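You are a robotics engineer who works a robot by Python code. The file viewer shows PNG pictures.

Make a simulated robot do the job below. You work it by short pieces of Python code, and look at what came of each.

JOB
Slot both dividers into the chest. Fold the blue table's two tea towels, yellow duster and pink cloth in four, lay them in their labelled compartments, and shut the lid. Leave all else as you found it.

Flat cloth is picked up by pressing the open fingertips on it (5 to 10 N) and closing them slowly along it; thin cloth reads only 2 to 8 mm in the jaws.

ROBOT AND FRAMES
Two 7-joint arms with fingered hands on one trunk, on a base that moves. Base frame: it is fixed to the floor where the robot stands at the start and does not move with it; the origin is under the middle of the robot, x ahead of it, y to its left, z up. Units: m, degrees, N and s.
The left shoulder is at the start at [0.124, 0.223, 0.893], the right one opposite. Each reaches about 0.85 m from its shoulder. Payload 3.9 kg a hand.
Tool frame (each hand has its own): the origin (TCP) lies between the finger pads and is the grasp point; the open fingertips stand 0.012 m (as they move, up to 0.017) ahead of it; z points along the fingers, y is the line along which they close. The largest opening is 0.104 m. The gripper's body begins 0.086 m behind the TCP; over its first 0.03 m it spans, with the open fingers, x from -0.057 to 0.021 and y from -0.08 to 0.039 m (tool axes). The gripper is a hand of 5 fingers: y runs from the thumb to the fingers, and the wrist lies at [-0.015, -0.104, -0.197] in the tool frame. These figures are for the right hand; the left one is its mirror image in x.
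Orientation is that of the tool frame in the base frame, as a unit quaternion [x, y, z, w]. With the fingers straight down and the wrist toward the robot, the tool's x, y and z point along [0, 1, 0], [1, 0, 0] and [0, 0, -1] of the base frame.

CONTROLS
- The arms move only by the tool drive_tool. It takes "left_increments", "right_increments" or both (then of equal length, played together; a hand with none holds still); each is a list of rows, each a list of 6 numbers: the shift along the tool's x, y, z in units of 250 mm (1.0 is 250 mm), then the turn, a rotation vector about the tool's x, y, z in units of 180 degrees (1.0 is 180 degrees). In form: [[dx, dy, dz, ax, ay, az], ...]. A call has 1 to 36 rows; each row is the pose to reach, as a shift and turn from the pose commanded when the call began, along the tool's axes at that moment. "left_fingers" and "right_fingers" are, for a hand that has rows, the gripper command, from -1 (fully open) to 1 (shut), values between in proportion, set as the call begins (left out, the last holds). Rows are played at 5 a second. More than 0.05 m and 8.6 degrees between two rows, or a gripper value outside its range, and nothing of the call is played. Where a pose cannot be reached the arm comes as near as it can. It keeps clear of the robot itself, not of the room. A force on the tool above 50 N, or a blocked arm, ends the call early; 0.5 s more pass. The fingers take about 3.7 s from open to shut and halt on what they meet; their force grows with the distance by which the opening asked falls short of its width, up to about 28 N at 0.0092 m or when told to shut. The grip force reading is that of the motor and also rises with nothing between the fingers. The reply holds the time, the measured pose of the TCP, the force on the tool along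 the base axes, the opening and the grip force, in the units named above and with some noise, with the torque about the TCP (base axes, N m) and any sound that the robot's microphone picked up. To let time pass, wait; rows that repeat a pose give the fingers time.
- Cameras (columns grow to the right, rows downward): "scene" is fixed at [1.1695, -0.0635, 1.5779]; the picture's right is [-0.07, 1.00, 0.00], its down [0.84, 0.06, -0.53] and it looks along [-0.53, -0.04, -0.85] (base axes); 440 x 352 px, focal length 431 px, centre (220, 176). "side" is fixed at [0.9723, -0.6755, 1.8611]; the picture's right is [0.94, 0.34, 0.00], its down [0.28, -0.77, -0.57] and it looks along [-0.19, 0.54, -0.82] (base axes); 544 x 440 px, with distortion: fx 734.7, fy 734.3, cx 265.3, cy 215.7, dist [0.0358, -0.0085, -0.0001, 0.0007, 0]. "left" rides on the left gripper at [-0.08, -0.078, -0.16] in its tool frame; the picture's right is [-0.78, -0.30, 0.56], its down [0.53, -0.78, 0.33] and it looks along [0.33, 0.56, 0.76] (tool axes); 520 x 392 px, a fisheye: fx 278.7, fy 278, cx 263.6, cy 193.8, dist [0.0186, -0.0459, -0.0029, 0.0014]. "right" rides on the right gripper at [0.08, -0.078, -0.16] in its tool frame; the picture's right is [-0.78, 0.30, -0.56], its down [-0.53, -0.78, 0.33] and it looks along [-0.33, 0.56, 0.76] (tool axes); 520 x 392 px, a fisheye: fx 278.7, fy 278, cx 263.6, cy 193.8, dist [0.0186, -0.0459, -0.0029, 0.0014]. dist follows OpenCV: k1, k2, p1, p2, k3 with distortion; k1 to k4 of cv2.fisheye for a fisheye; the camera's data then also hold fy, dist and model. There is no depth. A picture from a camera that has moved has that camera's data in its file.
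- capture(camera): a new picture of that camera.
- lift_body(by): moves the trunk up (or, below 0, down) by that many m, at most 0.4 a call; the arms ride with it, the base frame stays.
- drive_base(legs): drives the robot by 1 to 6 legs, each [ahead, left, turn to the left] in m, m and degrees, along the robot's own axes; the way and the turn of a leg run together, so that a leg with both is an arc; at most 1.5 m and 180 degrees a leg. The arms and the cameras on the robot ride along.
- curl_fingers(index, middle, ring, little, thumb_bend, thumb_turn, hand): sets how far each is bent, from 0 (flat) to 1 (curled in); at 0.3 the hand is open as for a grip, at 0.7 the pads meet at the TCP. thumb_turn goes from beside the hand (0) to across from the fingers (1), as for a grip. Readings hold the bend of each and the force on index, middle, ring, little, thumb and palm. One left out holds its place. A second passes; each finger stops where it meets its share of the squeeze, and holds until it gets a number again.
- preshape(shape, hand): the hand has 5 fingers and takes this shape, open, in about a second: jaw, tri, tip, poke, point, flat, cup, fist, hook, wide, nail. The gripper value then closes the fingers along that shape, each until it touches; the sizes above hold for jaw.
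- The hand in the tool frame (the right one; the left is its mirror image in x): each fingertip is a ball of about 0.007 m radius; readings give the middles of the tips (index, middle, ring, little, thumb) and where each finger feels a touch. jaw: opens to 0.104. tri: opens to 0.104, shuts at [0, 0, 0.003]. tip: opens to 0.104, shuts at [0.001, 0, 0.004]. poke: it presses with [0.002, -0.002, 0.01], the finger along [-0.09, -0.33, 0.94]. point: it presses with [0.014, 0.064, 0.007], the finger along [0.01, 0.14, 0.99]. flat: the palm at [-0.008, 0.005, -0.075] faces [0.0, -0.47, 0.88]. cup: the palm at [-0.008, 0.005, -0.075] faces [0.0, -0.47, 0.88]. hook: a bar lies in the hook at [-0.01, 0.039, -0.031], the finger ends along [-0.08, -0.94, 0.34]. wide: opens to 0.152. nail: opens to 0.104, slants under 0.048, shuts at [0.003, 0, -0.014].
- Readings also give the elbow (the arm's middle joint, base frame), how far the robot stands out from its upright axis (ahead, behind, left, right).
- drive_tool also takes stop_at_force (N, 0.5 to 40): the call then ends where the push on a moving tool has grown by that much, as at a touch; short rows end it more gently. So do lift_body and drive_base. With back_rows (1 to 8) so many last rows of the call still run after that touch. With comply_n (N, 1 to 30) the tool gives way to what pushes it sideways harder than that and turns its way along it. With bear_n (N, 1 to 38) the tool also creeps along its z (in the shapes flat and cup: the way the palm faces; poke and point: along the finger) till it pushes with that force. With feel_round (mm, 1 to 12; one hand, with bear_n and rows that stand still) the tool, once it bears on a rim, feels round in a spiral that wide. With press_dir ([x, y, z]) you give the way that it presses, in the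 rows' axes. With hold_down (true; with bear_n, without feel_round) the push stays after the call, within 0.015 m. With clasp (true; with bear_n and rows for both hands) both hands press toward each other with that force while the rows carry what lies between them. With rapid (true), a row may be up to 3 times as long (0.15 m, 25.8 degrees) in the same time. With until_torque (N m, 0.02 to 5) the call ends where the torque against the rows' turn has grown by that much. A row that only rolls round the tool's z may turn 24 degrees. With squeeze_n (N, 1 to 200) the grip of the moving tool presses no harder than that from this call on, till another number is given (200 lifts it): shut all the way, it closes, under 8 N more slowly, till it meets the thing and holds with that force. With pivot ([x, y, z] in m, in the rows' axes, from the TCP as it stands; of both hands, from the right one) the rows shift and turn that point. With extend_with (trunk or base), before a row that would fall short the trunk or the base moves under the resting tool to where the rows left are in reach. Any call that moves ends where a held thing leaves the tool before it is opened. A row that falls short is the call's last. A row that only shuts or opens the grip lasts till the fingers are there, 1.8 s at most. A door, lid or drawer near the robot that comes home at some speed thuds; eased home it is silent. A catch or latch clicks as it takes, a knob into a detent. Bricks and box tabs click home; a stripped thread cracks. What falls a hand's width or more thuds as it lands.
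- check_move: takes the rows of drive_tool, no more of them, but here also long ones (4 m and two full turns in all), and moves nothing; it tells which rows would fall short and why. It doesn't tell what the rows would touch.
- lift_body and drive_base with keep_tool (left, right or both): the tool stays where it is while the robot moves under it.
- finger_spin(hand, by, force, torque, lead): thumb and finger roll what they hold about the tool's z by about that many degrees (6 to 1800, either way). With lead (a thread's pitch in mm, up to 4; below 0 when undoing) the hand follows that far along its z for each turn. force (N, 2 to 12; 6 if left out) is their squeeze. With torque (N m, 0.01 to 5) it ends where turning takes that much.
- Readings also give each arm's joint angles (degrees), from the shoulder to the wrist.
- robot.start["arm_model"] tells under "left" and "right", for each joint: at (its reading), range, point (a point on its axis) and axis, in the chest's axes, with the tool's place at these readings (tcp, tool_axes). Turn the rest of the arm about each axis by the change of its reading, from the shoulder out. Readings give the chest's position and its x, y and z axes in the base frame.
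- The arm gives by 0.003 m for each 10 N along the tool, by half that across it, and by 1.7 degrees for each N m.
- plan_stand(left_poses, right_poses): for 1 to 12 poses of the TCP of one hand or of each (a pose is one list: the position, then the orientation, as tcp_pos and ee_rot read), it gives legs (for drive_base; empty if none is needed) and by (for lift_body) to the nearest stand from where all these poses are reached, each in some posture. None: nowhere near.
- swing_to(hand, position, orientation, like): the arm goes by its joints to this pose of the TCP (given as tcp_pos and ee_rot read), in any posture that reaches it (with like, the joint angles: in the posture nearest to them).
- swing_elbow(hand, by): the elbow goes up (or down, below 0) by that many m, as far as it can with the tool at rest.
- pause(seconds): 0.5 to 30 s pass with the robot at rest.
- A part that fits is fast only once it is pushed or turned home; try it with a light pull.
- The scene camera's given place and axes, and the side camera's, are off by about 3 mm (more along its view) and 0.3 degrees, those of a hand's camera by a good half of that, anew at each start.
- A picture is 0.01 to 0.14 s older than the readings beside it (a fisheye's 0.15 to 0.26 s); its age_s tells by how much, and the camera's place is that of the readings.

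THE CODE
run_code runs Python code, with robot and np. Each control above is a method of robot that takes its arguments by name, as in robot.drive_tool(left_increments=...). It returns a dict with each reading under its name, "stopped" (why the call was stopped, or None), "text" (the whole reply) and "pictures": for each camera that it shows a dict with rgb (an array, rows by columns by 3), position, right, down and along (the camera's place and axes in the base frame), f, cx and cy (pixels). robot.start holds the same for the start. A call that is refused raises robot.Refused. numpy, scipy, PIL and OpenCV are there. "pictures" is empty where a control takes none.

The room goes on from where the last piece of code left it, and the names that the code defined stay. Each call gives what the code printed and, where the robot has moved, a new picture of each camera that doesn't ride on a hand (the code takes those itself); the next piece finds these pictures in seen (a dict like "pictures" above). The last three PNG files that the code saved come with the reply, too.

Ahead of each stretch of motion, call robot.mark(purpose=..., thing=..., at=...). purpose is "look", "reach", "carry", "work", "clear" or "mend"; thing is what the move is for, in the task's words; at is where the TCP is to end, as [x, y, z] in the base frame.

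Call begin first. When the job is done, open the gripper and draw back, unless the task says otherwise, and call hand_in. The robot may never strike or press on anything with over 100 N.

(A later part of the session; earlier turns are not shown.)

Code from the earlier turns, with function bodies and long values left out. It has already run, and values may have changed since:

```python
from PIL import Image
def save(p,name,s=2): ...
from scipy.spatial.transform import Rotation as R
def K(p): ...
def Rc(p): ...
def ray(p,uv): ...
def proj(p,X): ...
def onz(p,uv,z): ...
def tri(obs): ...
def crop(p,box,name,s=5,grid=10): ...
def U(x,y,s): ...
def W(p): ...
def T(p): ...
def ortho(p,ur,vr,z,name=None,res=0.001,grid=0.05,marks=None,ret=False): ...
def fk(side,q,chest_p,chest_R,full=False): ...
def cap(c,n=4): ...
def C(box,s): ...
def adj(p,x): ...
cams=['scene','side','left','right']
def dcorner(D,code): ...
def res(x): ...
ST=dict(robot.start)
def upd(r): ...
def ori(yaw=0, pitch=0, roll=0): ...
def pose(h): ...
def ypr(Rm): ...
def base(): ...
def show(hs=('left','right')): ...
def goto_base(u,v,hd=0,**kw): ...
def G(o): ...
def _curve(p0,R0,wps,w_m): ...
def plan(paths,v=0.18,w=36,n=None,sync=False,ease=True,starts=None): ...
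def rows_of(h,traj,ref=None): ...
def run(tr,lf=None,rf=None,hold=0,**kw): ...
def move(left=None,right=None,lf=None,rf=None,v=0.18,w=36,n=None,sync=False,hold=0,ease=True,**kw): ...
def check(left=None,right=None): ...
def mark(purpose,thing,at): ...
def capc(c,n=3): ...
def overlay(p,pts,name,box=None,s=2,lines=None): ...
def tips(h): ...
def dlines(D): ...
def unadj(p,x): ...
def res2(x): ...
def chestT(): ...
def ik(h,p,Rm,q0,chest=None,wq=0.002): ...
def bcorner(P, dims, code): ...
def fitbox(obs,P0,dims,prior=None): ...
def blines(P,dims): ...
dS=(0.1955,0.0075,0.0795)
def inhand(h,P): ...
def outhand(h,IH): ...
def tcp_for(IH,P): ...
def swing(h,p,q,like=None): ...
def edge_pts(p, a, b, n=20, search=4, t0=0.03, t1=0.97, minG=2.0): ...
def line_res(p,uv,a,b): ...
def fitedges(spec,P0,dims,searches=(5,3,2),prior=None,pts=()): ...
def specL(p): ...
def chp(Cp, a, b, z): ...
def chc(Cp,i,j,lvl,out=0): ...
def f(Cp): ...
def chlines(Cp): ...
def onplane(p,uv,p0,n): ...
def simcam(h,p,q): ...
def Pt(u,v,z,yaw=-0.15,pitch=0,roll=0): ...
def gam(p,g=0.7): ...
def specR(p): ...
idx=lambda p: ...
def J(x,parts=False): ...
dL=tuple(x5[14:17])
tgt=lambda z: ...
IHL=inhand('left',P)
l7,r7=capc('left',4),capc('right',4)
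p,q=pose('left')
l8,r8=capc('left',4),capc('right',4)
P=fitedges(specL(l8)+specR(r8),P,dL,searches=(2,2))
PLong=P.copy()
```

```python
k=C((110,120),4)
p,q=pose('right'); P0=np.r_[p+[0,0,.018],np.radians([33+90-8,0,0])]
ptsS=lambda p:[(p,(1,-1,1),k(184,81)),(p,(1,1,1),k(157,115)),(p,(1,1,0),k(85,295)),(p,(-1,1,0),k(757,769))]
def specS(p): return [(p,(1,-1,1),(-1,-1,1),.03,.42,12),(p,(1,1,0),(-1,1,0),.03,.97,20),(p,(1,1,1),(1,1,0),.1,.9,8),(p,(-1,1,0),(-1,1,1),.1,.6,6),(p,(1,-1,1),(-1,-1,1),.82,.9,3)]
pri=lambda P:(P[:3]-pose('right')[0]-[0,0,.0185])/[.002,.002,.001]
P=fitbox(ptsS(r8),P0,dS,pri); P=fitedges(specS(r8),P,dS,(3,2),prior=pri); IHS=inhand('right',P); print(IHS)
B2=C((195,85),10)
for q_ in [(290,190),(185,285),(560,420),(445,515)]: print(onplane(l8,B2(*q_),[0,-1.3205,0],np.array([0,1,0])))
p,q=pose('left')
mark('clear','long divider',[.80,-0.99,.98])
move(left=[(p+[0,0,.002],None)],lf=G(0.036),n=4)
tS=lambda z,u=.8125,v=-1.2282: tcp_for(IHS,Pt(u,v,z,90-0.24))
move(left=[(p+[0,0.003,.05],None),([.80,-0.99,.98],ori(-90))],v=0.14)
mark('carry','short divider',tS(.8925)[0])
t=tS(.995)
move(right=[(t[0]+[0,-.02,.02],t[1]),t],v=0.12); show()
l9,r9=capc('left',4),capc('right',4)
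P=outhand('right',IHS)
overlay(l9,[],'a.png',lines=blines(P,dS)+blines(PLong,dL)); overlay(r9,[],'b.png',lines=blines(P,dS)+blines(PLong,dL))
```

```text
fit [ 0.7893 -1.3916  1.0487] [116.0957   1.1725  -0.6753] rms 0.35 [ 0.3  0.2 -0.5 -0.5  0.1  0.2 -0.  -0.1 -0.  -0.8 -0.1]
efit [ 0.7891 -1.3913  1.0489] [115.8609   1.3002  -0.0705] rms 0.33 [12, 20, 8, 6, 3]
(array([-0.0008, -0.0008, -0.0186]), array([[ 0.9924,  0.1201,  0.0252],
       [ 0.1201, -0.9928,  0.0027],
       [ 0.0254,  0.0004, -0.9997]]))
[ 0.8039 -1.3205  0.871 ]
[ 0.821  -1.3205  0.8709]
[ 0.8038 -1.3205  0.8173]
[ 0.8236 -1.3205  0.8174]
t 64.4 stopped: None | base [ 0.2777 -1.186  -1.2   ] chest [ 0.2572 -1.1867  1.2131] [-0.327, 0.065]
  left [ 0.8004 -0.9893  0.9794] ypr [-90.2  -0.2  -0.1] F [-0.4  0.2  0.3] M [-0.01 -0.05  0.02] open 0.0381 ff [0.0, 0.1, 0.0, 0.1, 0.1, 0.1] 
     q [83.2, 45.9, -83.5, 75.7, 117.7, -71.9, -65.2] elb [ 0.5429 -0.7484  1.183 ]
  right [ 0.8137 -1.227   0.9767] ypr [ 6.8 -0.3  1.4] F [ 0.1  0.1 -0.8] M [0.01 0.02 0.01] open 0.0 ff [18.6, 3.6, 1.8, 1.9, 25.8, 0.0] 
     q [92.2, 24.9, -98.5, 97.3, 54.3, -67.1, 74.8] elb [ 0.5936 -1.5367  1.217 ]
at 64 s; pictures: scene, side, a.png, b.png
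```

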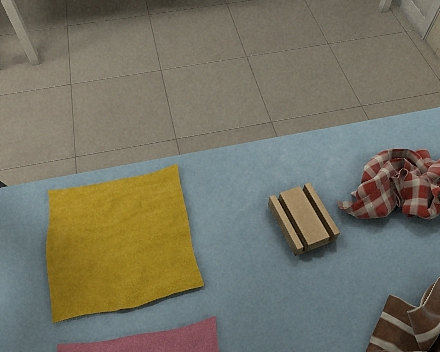

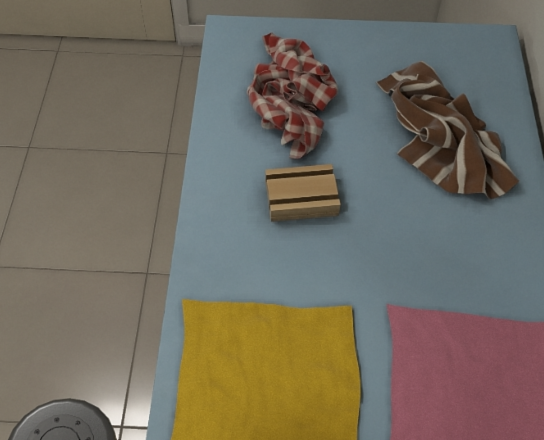

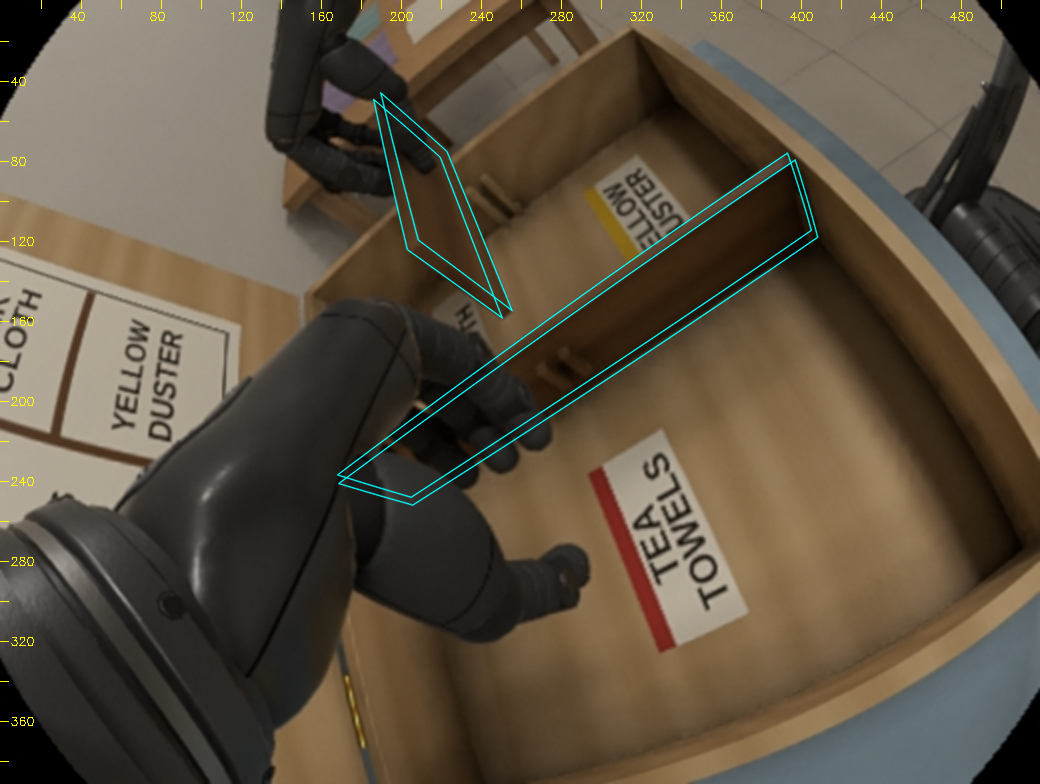

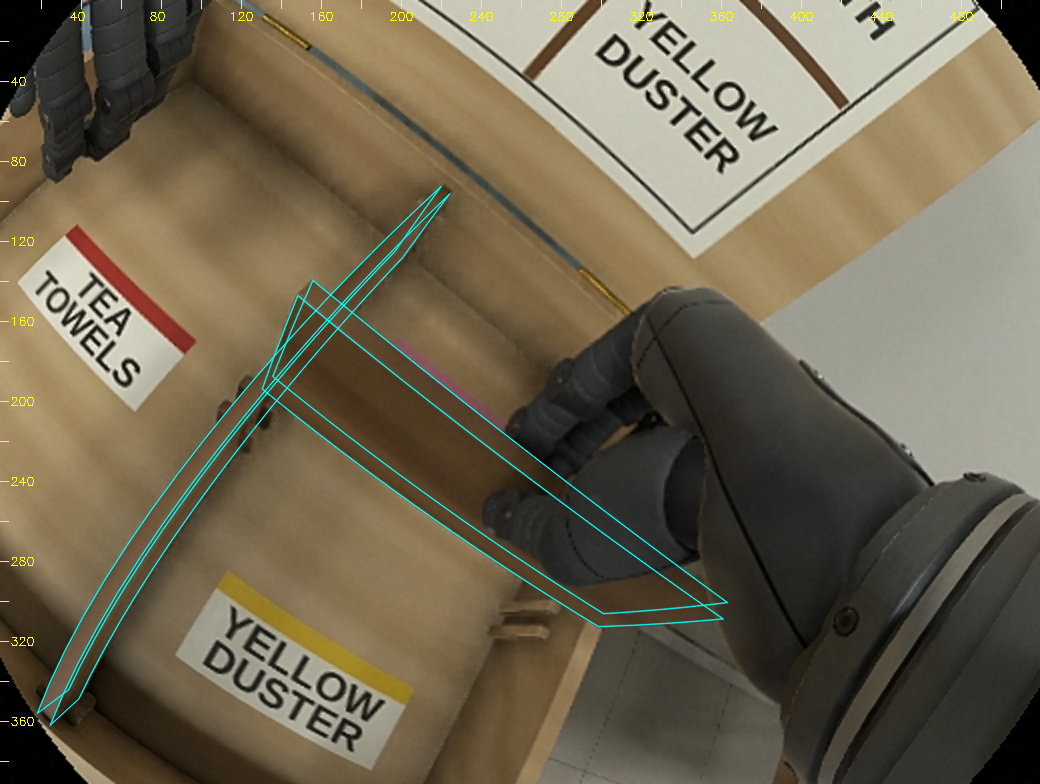

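```python
def specS2(p): return [(p,(1,-1,1),(1,-1,0),.1,.9,8),(p,(1,1,0),(-1,1,0),.05,.9,10),(p,(1,-1,1),(-1,-1,1),.05,.3,5),(p,(-1,1,1),(-1,1,0),.1,.3,2)]
P=fitedges(specS(r9)+specS2(l9),outhand('right',IHS),dS,(3,2,2))
for e in (-1,1): print('bottom end',bcorner(P,dS,(e,0,0)))
overlay(gam(l9),[],'a.png',box=(170,30,310,210),s=6,lines=blines(P,dS))
overlay(gam(r9),[],'b.png',box=(95,165,165,235),s=10)
overlay(gam(r9),[],'c.png',box=(230,280,330,340),s=10)
```

```text
efit [ 0.8129 -1.2278  0.9951] [89.3386  0.7596 -0.1603] rms 0.45 [12, 20, 8, 6, 3, 7, 9, 5, 0]
bottom end [ 0.812  -1.3266  0.9169]
bottom end [ 0.8142 -1.1312  0.9143]
at 64 s; pictures: a.png, b.png, c.png
```

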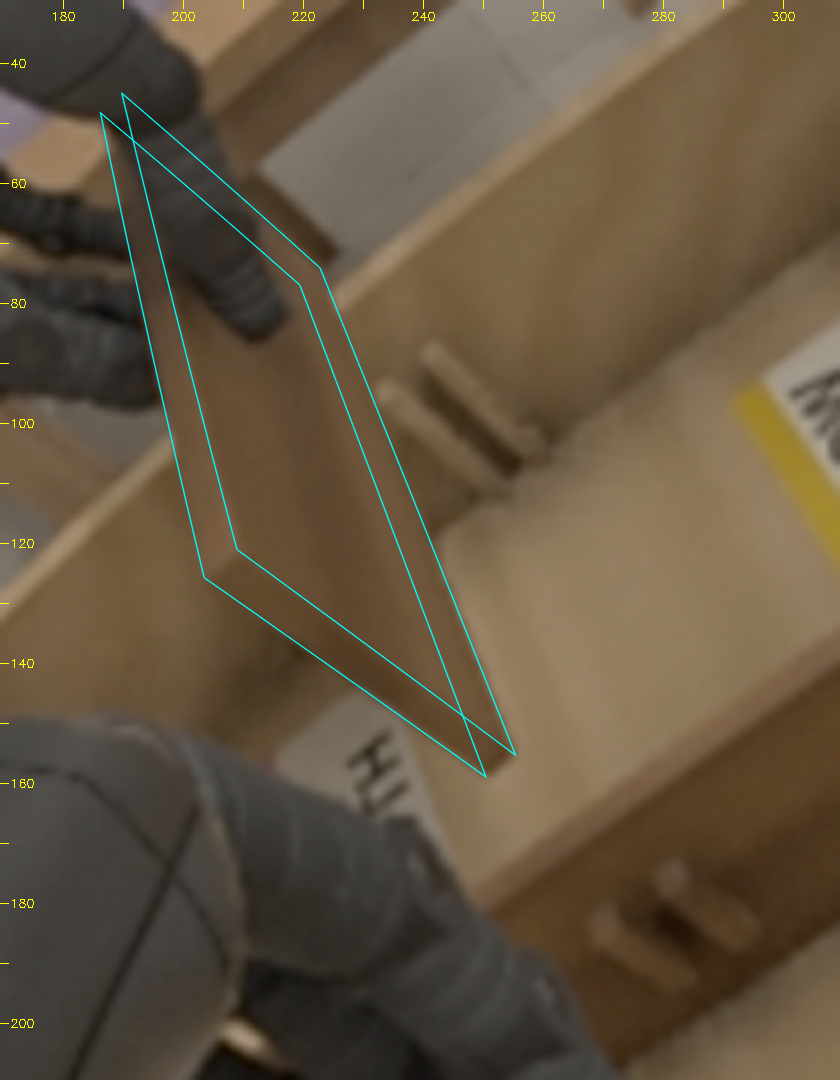

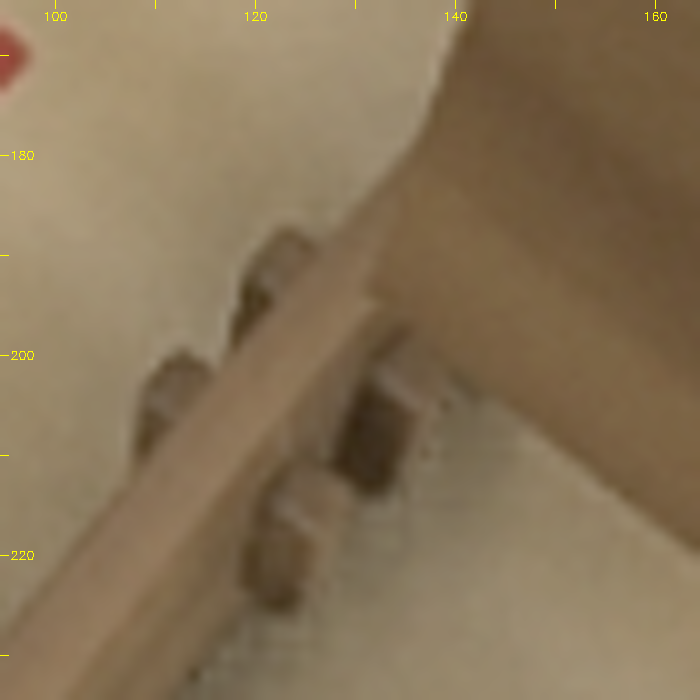

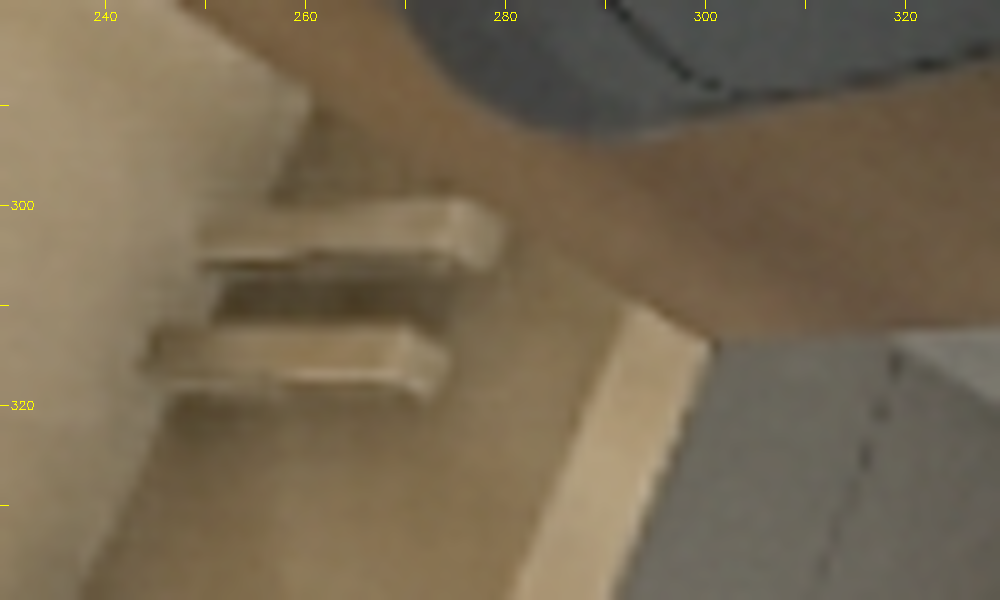

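```python
a1=C((170,30),6); b1=C((95,165),10); c1=C((230,280),10)
pp=[tri([(l9,a1(432,353)),(r9,c1(418,360))]),tri([(l9,a1(388,390)),(r9,c1(474,233))]),tri([(l9,a1(673,875)),(r9,b1(165,392))]),tri([(l9,a1(604,920)),(r9,b1(275,266))])]
for X,e in pp: print(T(X),e)
print(T(onz(r9,b1(300,503),.871)),T(onz(r9,b1(402,372),.871)))
uR=(T(pp[0][0])[0]+T(pp[1][0])[0])/2; uL=(T(pp[2][0])[0]+T(pp[3][0])[0])/2; print(uR,uL)
IHS=inhand('right',P)
```

```text
[ 0.8044 -1.3241  0.8722] [array([-0.4,  0.2]), array([-0.3,  0.5])]
[ 0.8216 -1.3246  0.8715] [array([-0.3,  0.1]), array([-0.3,  0.4])]
[ 0.8045 -1.1163  0.873 ] [array([-0.1,  0. ]), array([-0.1,  0.1])]
[ 0.8221 -1.1166  0.8734] [array([ 0., -0.]), array([ 0. , -0.1])]
[ 0.8052 -1.1334  0.871 ] [ 0.8227 -1.1333  0.871 ]
0.8130064079045767 0.8133121637638407
at 64 s; pictures: none, as the robot has not moved
```

```python
tS=lambda z,u=.8131,v=-1.2281: tcp_for(IHS,Pt(u,v,z,90-0.1))
r=move(right=[tS(.987),tS(.93)],v=0.025,w=4,stop_at_force=5); show(['right'])
l10,r10=capc('left',4),capc('right',4)
P=fitedges(specS(r10)+specS2(l10),outhand('right',IHS),dS,(3,2,2))
for e in (-1,1): print('bottom end',bcorner(P,dS,(e,0,0)))
overlay(gam(l10),[],'a.png',box=(170,30,310,210),s=5,lines=blines(P,dS))
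overlay(gam(r10),[],'b.png',box=(95,125,380,340),s=4)
```

```text
t 68.1 stopped: None | base [ 0.2777 -1.186  -1.2   ] chest [ 0.2575 -1.1867  1.2113] [-0.327, 0.065]
  right [ 0.8132 -1.2272  0.9116] ypr [7.2 0.1 2. ] F [ 0.5  0.2 -0.6] M [-0.01 -0.01 -0.04] open 0.0 ff [19.5, 3.6, 1.1, 1.6, 25.2, 0.0] 
     q [86.2, 24.2, -101.9, 94.7, 47.7, -61.9, 77.6] elb [ 0.5936 -1.5336  1.182 ]
efit [ 0.8125 -1.2287  0.9298] [89.5626 -0.7959 -0.5284] rms 0.42 [12, 20, 7, 6, 3, 5, 8, 5, 1]
bottom end [ 0.8125 -1.3253  0.849 ]
bottom end [ 0.814  -1.1298  0.8517]
at 68 s; pictures: scene, side, a.png, b.png
```

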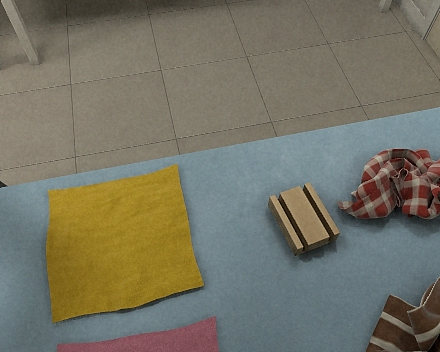

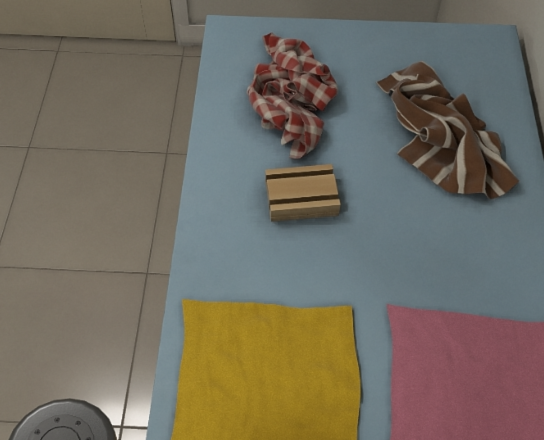

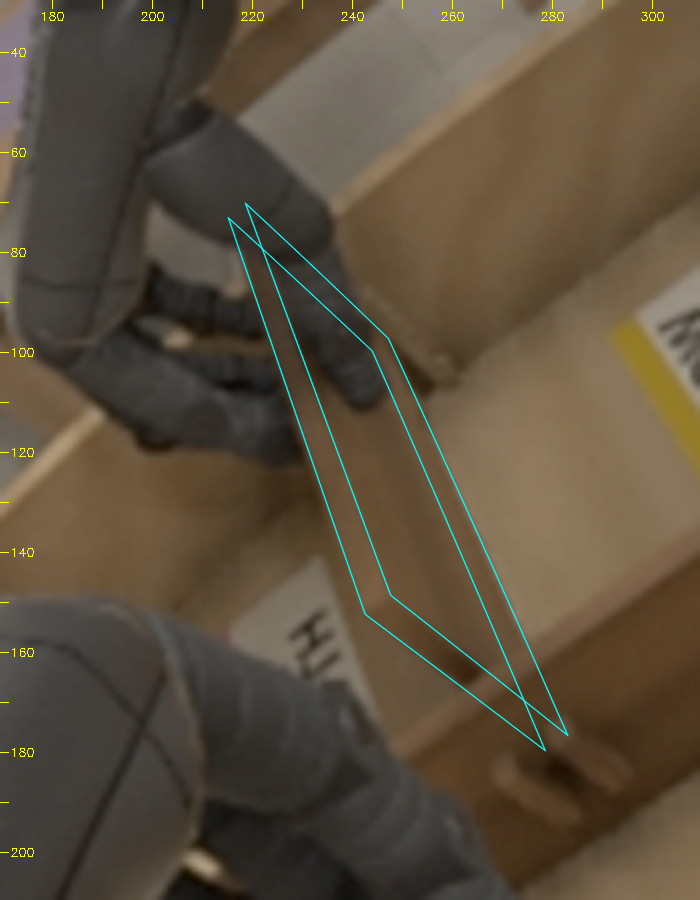

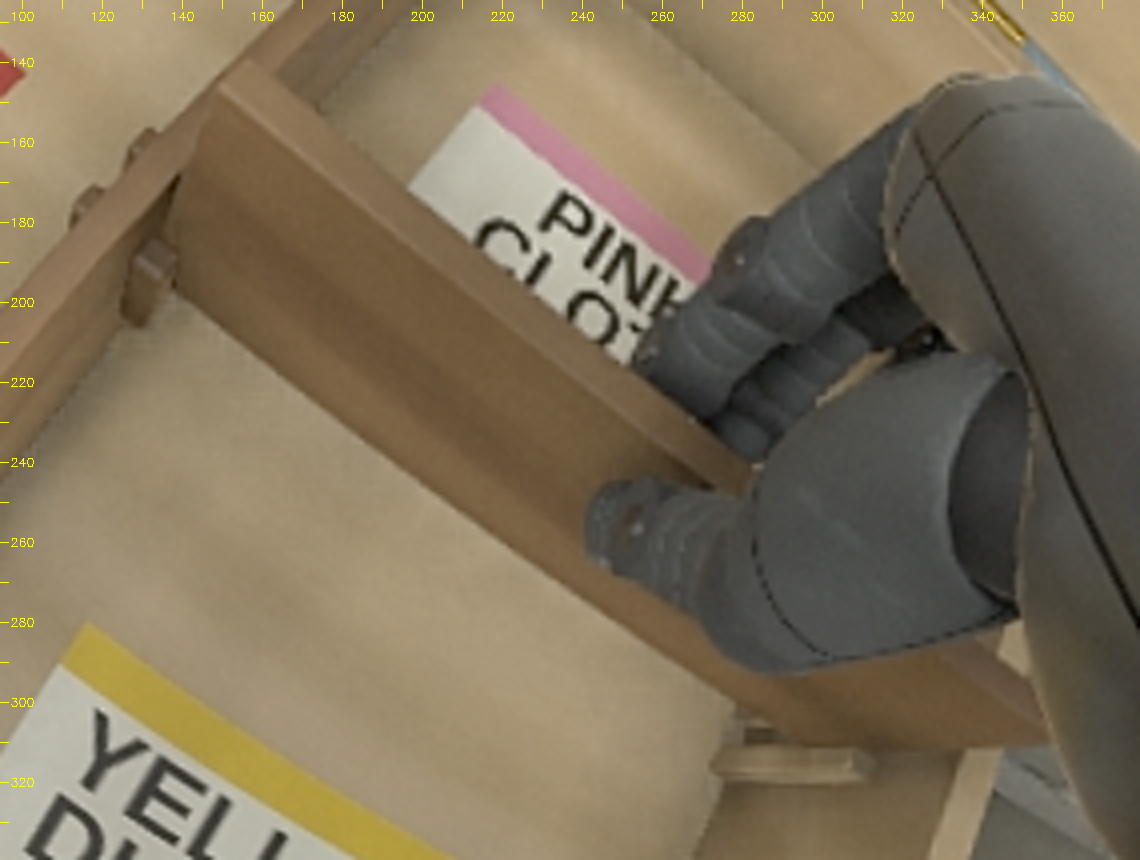

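```python
mark('work','short divider',tS(.8925)[0])
IHS2=(IHS[0],R.from_matrix([IHS[1],inhand('right',P)[1]]).mean().as_matrix()); IHS=IHS2
r=move(right=[tS(.887)],v=0.025,w=4,stop_at_force=11); show(['right'])
l10,r10=capc('left',4),capc('right',4)
P=fitedges(specS(r10)+specS2(l10)[::2],outhand('right',IHS),dS,(3,2,2),prior=pri)
for e in (-1,1): print('bottom end',bcorner(P,dS,(e,0,0)))
overlay(gam(r10),[],'b.png',box=(95,125,380,340),s=4)
```

```text
t 70.6 stopped: None | base [ 0.2776 -1.1861 -1.2   ] chest [ 0.2561 -1.1869  1.2115] [-0.327, 0.065]
  right [ 0.8142 -1.2269  0.8733] ypr [ 7.3 -0.2  1.9] F [-1.3 -1.5  7.8] M [-0.05  0.08 -0.02] open 0.0 ff [19.3, 3.5, 1.9, 1.4, 27.8, 0.0] 
     q [81.6, 23.0, -102.7, 91.6, 43.1, -59.2, 78.5] elb [ 0.5922 -1.5279  1.157 ]
efit [ 0.8131 -1.229   0.892 ] [90.4301 -0.8121 -0.2329] rms 0.5 [12, 20, 6, 6, 2, 5, 5]
bottom end [ 0.8142 -1.3256  0.8112]
bottom end [ 0.8127 -1.1301  0.8139]
at 71 s; pictures: scene, side, b.png
```

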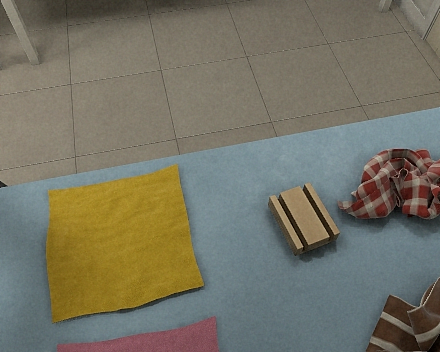

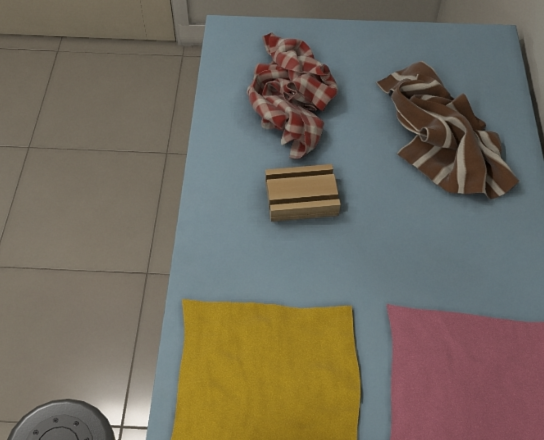

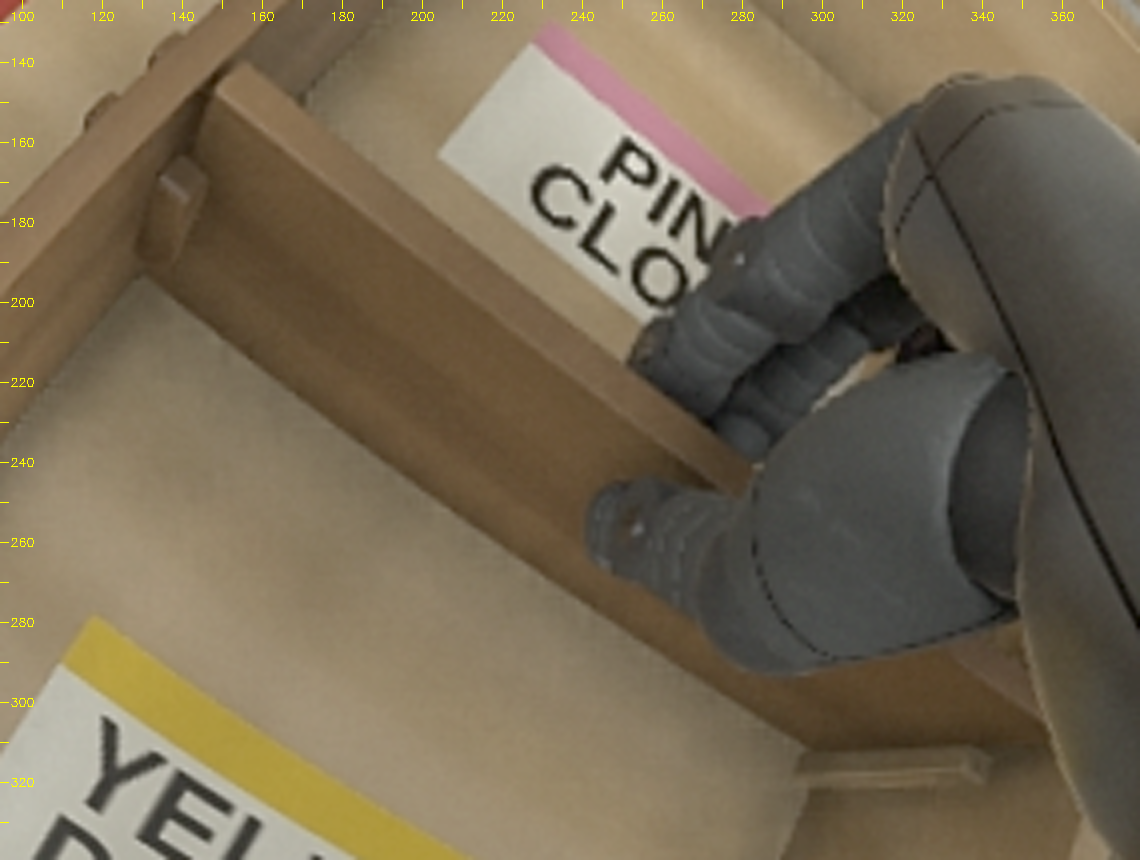

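```python
p,q=pose('right')
mark('clear','short divider',[.80,-1.32,1.02])
move(right=[(p+[0,0,.003],None)],rf=G(0.036),n=4)
move(right=[(p+[0,0,.06],None),([.80,-1.32,1.02],ori(0))],left=[([.80,-1.02,1.01],ori(-45)),([.805,-1.07,1.02],ori(0))]); show()
lc,rc=capc('left',3),capc('right',3)
save(rc,'a.png')
mark('reach','yellow duster',[.83,-.62,.815])
goto_base(0.30,-0.51); show()
Y0={c:capc(c,3) for c in cams}
ims=[ortho(Y0[c],(0.5,1.25),(-0.8,-0.25),0.805,None) for c in ['left','right']]
Image.fromarray(np.hstack(ims)).save('b.png')
```

```text
t 77.7 stopped: None | base [ 0.2777 -1.186  -1.2   ] chest [ 0.2569 -1.1878  1.212 ] [-0.326, 0.066]
  left [ 0.8045 -1.0709  1.0201] ypr [-0.2 -0.1  0.4] F [-0.3 -0.  -0.2] M [-0.01 -0.05  0.01] open 0.0381 ff [0.0, 0.1, 0.1, 0.0, 0.1, 0.0] 
     q [95.7, 38.5, -94.8, 106.6, 57.1, -75.4, 74.4] elb [ 0.5703 -0.7819  1.232 ]
  right [ 0.8009 -1.3199  1.0204] ypr [0.2 0.4 0.1] F [ 0.1 -0.  -0.1] M [0.01 0.01 0.02] open 0.0369 ff [0.1, 0.0, 0.1, 0.1, 0.0, 0.0] 
     q [96.7, 38.3, -95.9, 105.9, 58.9, -72.8, 72.3] elb [ 0.5552 -1.6044  1.237 ]
t 81.8 stopped: None | base [ 0.3033 -0.5148  0.    ] chest [ 0.2794 -0.5175  1.212 ] [-0.326, 0.065]
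  left [ 0.8254 -0.3924  1.0204] ypr [ 0.8 -0.2  0.5] F [ 0.   0.  -0.1] M [0. 0. 0.] open 0.0381 ff [0.1, 0.1, 0.1, 0.0, 0.1, 0.0] 
     q [95.7, 38.5, -94.8, 106.6, 57.1, -75.4, 74.4] elb [ 0.5866 -0.1061  1.232 ]
  right [ 0.8253 -0.6417  1.0201] ypr [1.2 0.4 0.1] F [0. 0. 0.] M [0.   0.   0.01] open 0.0369 ff [0.0, 0.0, 0.0, 0.1, 0.1, 0.0] 
     q [96.7, 38.4, -95.9, 105.9, 58.9, -72.8, 72.3] elb [ 0.5831 -0.928   1.237 ]
at 82 s; pictures: scene, side, a.png, b.png
```

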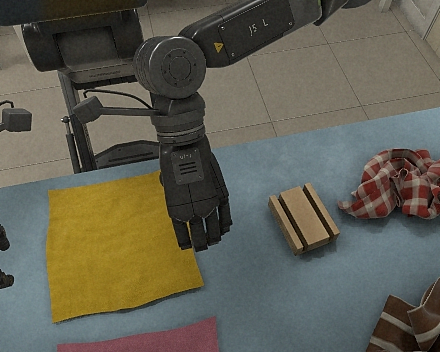

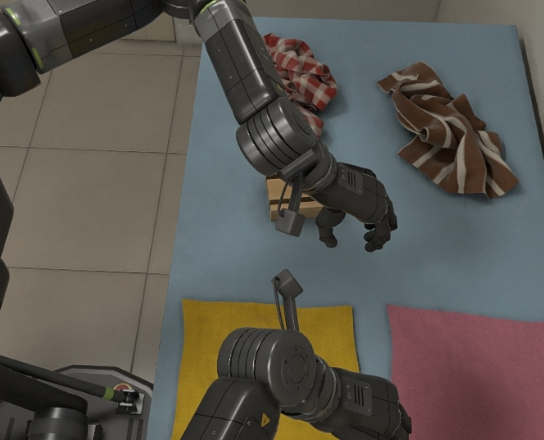

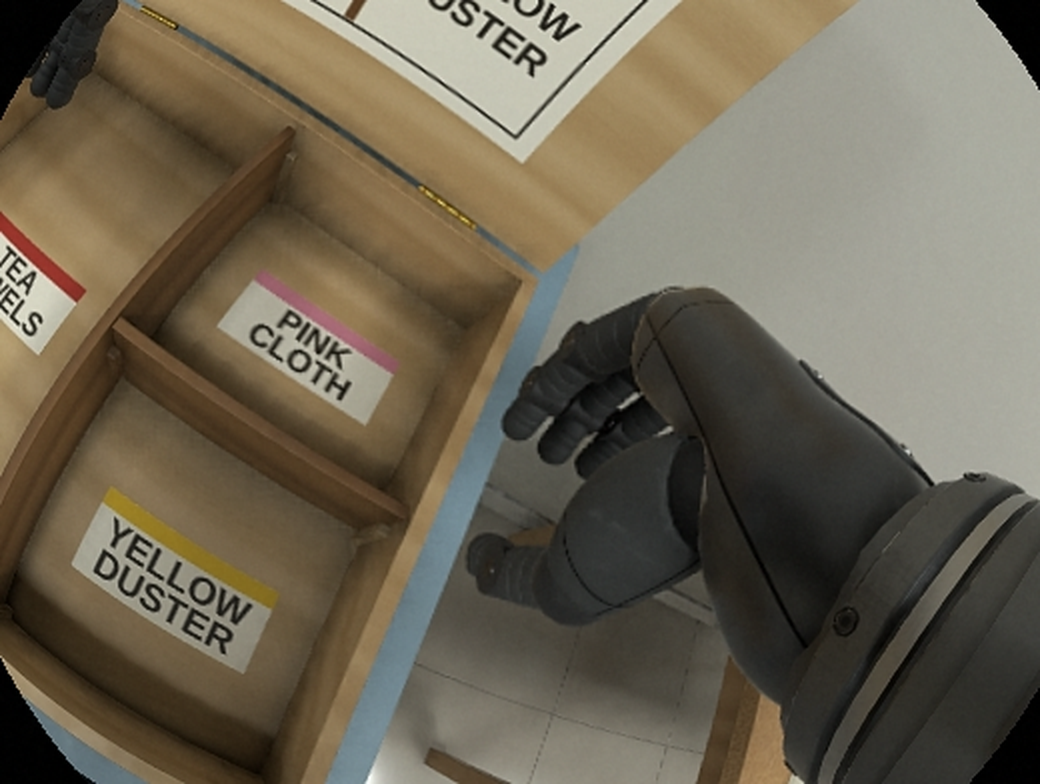

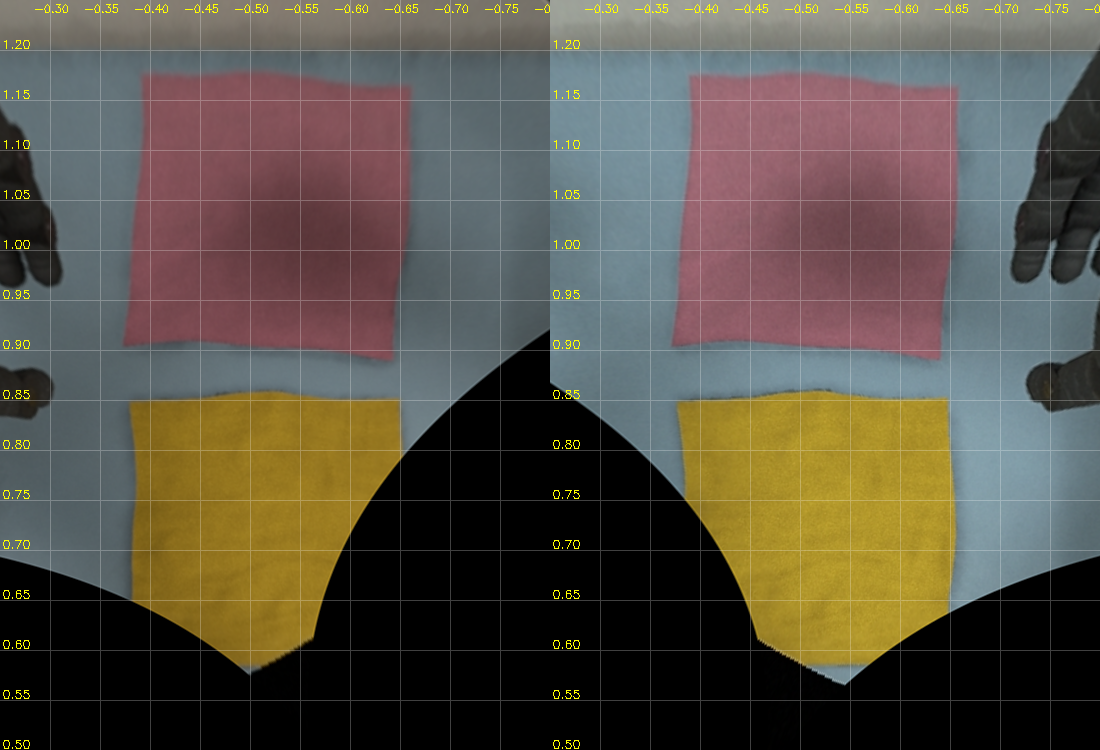

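```python
gL=np.array([.822,-.399,.83]); gR=np.array([.824,-.628,.83])
check(left=[(gL,ori(0)),([.72,-.399,.93],ori(0,20)),([.60,-.399,.83],ori(0,35))],right=[(gR,ori(0)),([.72,-.628,.93],ori(0,20)),([.60,-.628,.83],ori(0,35))])
print(ori(0,35))
move(left=[(gL,ori(0))],right=[(gR,ori(0))]); 
move(left=[(gL-[0,0,.012],None)],right=[(gR-[0,0,.012],None)],v=0.03,stop_at_force=3); show()
```

```text
every row is in reach
left fingertips at the last pose, as now bent (base frame): [[0.709, -0.206, 0.812], [0.704, -0.189, 0.812], [0.703, -0.173, 0.815], [0.705, -0.156, 0.824], [0.668, -0.212, 0.842]]
right fingertips at the last pose, as now bent (base frame): [[0.773, -0.412, 0.812], [0.778, -0.429, 0.812], [0.785, -0.444, 0.816], [0.798, -0.455, 0.824], [0.735, -0.43, 0.842]]
[[ 0.      0.8192 -0.5736]
 [ 1.      0.      0.    ]
 [ 0.     -0.5736 -0.8192]]
t 85.4 stopped: None | base [ 0.3033 -0.5146  0.    ] chest [ 0.2794 -0.5158  1.2127] [-0.326, 0.065]
  left [ 0.822  -0.3992  0.8181] ypr [-0.2  0.1 -0.1] F [-0.1 -0.1  0. ] M [-0.   -0.01  0.01] open 0.0381 ff [0.1, 0.0, 0.0, 0.0, 0.0, 0.0] 
     q [74.7, 33.1, -103.6, 95.7, 33.5, -60.1, 84.8] elb [ 0.5904 -0.1314  1.128 ]
  right [ 0.8242 -0.6278  0.8185] ypr [0.2 0.2 0. ] F [-0.2  0.2  0.2] M [-0.02 -0.    0.  ] open 0.0369 ff [0.1, 0.0, 0.1, 0.0, 0.0, 0.0] 
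     q [75.5, 31.5, -104.6, 94.6, 34.0, -59.9, 85.2] elb [ 0.5934 -0.8946  1.131 ]
at 85 s; pictures: scene, side
```

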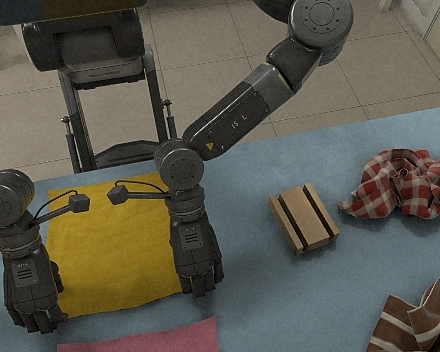

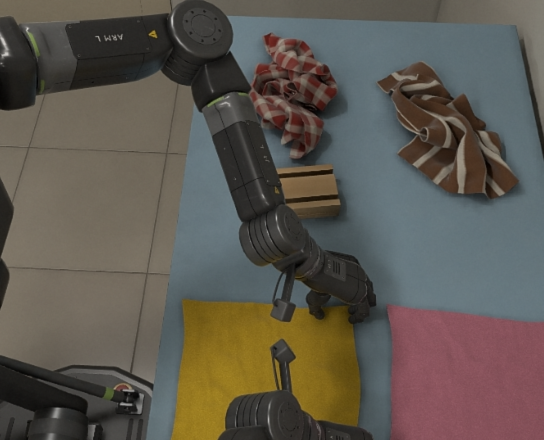

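```python
mark('work','yellow duster',[.824,-.628,.813])
r=move(left=[(None,ori(0,-1.3))],right=[(None,ori(0,-1.3))],n=2,hold=3,bear_n=7); show()
print(ST['left_touch'],ST['left_fingertips'])
def pair(name,box=(150,120,400,340),s=3,g=0.8):
    a=gam(capc('left',2),g); b=gam(capc('right',2),g)
    crop(a,box,'t1.png',s,0); crop(b,(520-box[2],box[1],520-box[0],box[3]),'t2.png',s,0)
    Image.fromarray(np.hstack([np.array(Image.open('t1.png')),np.array(Image.open('t2.png'))])).save(name)
    import os; os.remove('t1.png'); os.remove('t2.png')
    return a,b
pair('a.png');
```

```text
t 86.9 stopped: None | base [ 0.3033 -0.5146  0.    ] chest [ 0.2774 -0.5157  1.2128] [-0.326, 0.065]
  left [ 0.8225 -0.3995  0.8122] ypr [-0.  -1.4 -0.2] F [-0.4 -0.2  6.4] M [0.01 0.11 0.02] open 0.03 ff [0.0, 0.0, 0.1, 0.1, 0.0, 0.0] 
     q [73.3, 33.0, -103.6, 95.3, 30.2, -59.8, 86.6] elb [ 0.5891 -0.132   1.122 ]
  right [ 0.8244 -0.6276  0.8125] ypr [-0.2 -1.2  0.3] F [-0.9 -0.   7.8] M [0.01 0.25 0.01] open 0.0378 ff [0.0, 0.0, 0.0, 0.0, 0.0, 0.0] 
     q [74.1, 31.4, -104.4, 94.1, 31.3, -59.5, 86.9] elb [ 0.5915 -0.894   1.124 ]
[[-0.0058, 0.0024, 0.004], [0.0108, 0.0019, 0.0033], [0.0283, 0.0012, -0.0009], None, [0.0003, -0.006, 0.0027]] [[-0.0065, 0.022, 0.0042], [0.0114, 0.0219, 0.0034], [0.0269, 0.019, 0.0005], [0.0433, 0.0204, -0.0125], [0.0005, -0.0181, 0.002]]
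at 87 s; pictures: scene, side, a.png
```

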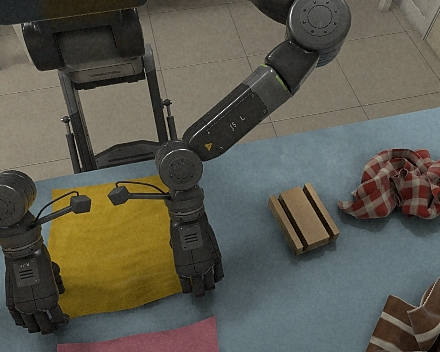

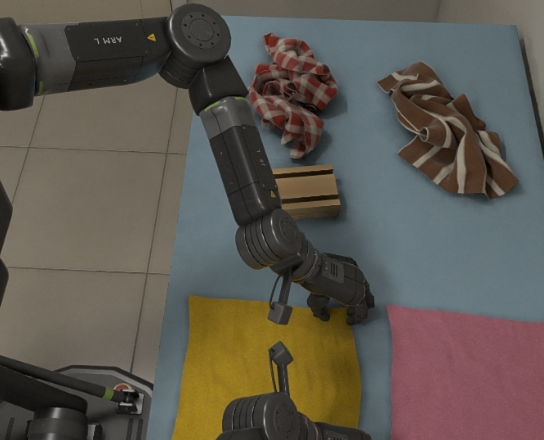

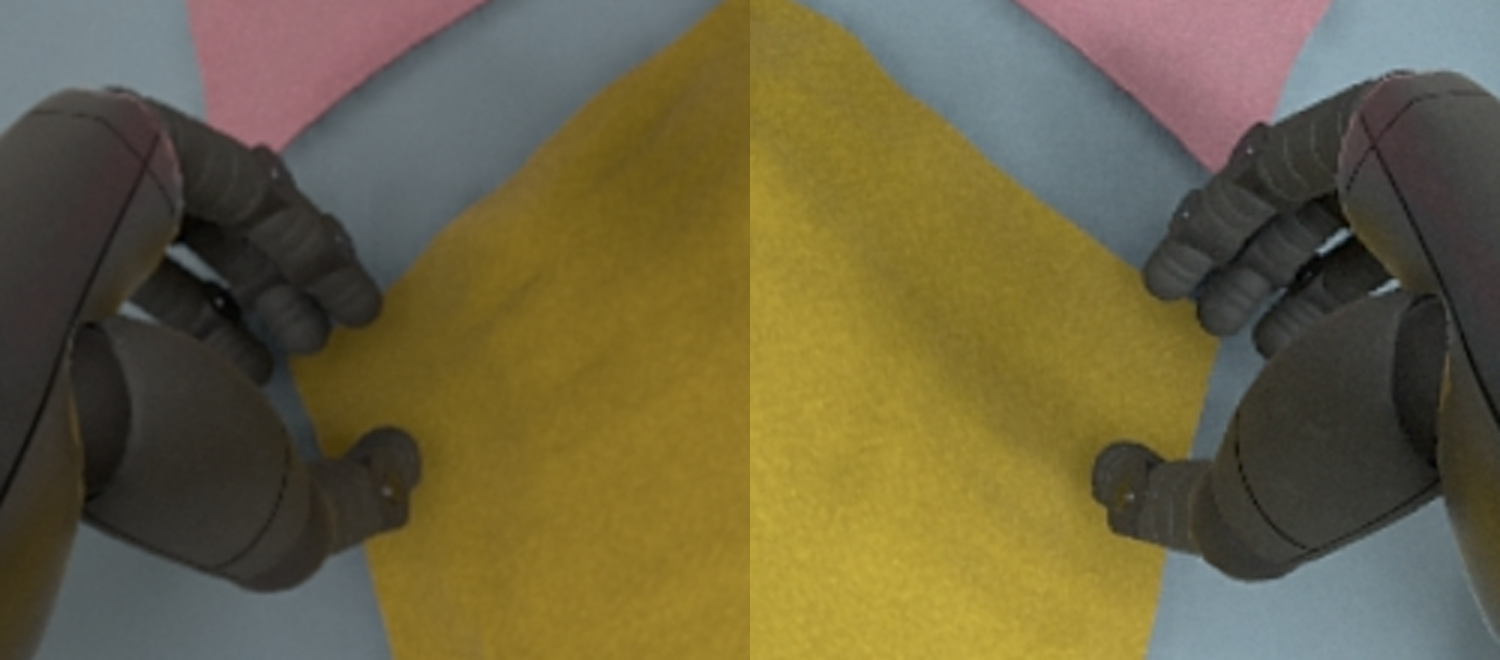

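```python
def upd(r):
    for k in ['left_touch','right_touch']: ST.pop(k,None)
    for k,v in r.items():
        if k!='pictures': ST[k]=v
    return r
r=move(left=[(None,None)],right=[(None,None)],lf=1,rf=1,n=1,hold=7,bear_n=7); show()
print(ST.get('left_touch'),ST['left_fingertips']);print(ST.get('right_touch'),ST['right_fingertips'])
pair('a.png');
```

```text
t 90.5 stopped: None | base [ 0.3033 -0.5146  0.    ] chest [ 0.2776 -0.5159  1.2128] [-0.326, 0.065]
  left [ 0.8231 -0.4001  0.8122] ypr [-0.  -1.8 -0.3] F [-1.5  0.6  8.1] M [-0.03 -0.07  0.01] open 0.0033 ff [0.0, 0.0, 0.0, 0.0, 0.1, 0.1] 
     q [73.0, 33.0, -103.4, 95.4, 29.8, -59.8, 86.8] elb [ 0.5891 -0.132   1.121 ]
  right [ 0.8252 -0.6283  0.8121] ypr [-0.2 -1.6  0.2] F [-0.1 -0.3  4.9] M [-0.   -0.01  0.  ] open 0.0 ff [0.1, 0.0, 0.0, 0.0, 0.0, 0.0] 
     q [73.9, 31.5, -104.4, 94.2, 30.6, -59.6, 87.2] elb [ 0.5912 -0.8949  1.123 ]
None [[-0.0015, 0.0099, 0.0041], [0.0093, 0.0044, 0.0015], [0.0277, 0.0038, -0.0006], [0.0431, 0.0056, -0.0119], [0.0, 0.0043, -0.0015]]
None [[0.0063, 0.0041, 0.0036], [-0.0132, 0.0015, 0.0031], [-0.0272, -0.0004, -0.0005], [-0.0425, 0.0007, -0.0119], [-0.002, 0.0014, 0.0017]]
at 92 s; pictures: scene, side, a.png
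```

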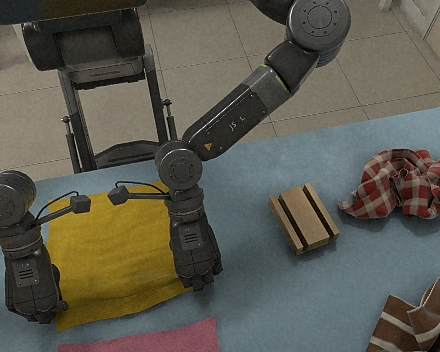

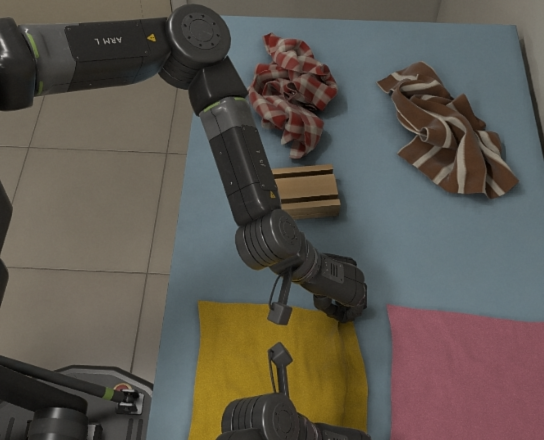

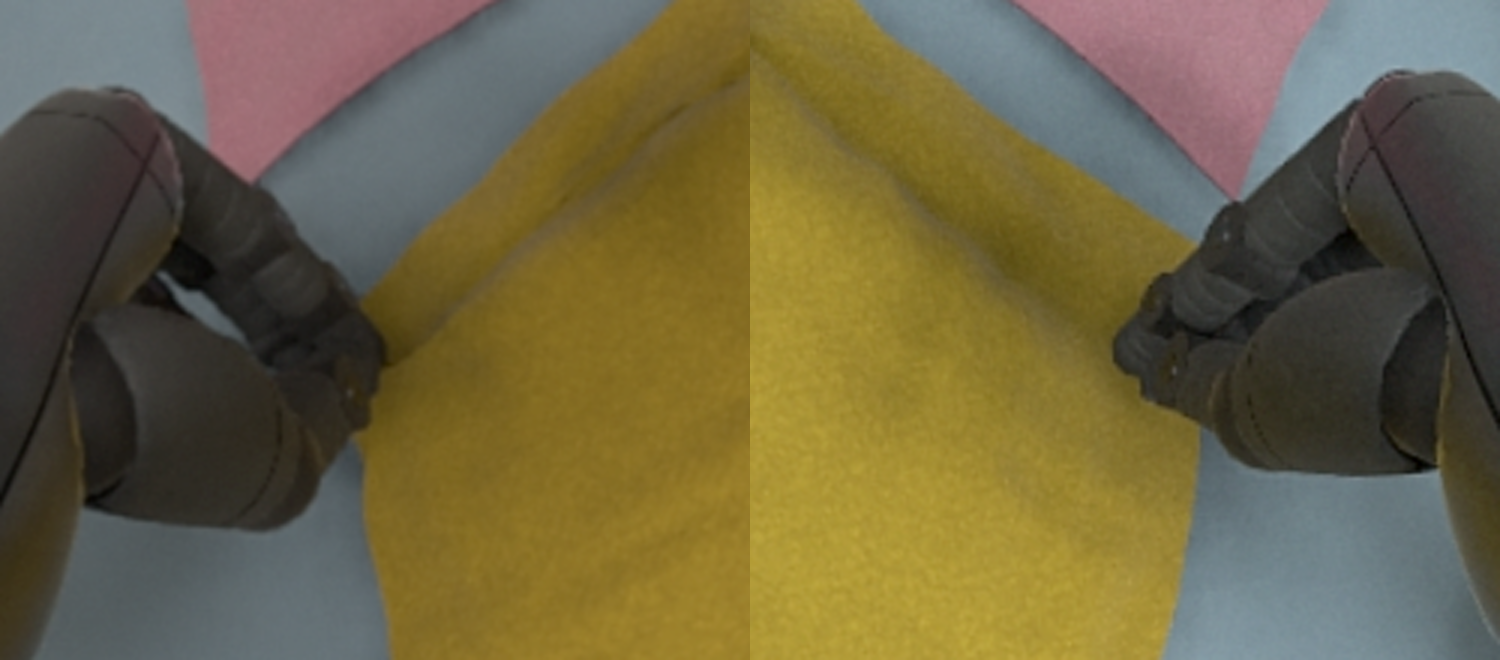

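```python
print(ST['left_finger_force'],ST['right_finger_force'],ST['left_bend'],ST['right_bend'])
pL,pR=pose('left')[0],pose('right')[0]
r=move(left=[(pL+[-.004,0,.035],None)],right=[(pR+[-.004,0,.035],None)],v=0.05); show()
print(ST.get('left_touch'),ST['left_fingertips']);print(ST.get('right_touch'),ST['right_fingertips'])
pair('a.png');
```

```text
27.9 28.4 [0.67, 0.71, 0.71, 0.71, 0.73, 1.0] [0.7, 0.71, 0.72, 0.72, 0.7, 1.0]
t 96.1 stopped: None | base [ 0.3033 -0.5146  0.    ] chest [ 0.2793 -0.5158  1.2127] [-0.326, 0.065]
  left [ 0.8187 -0.3989  0.8438] ypr [-0.  -1.5 -0.1] F [0.2 0.3 0. ] M [-0.05  0.05 -0.02] open 0.0018 ff [0.0, 0.0, 0.1, 0.1, 0.1, 0.2] 
     q [75.8, 35.0, -101.7, 100.1, 32.9, -63.4, 85.1] elb [ 0.588  -0.1222  1.136 ]
  right [ 0.8208 -0.6285  0.8433] ypr [-0.2 -1.3  0.1] F [-0.1 -0.1 -0.2] M [ 0.01 -0.03  0.01] open 0.0 ff [0.1, 0.1, 0.0, 0.0, 0.0, 0.0] 
     q [76.6, 33.3, -102.7, 98.9, 33.7, -63.1, 85.6] elb [ 0.5905 -0.9041  1.138 ]
None [[-0.0019, 0.0114, 0.0033], [0.0112, 0.0053, 0.0023], [0.0268, 0.0029, -0.0001], [0.0428, 0.0043, -0.0124], [0.0, 0.0043, -0.0015]]
None [[0.0065, 0.0035, 0.0039], [-0.011, 0.0034, 0.0041], [-0.028, 0.0033, 0.0004], [-0.0426, 0.0054, -0.0122], [-0.0009, -0.004, 0.0021]]
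at 96 s; pictures: scene, side, a.png
```

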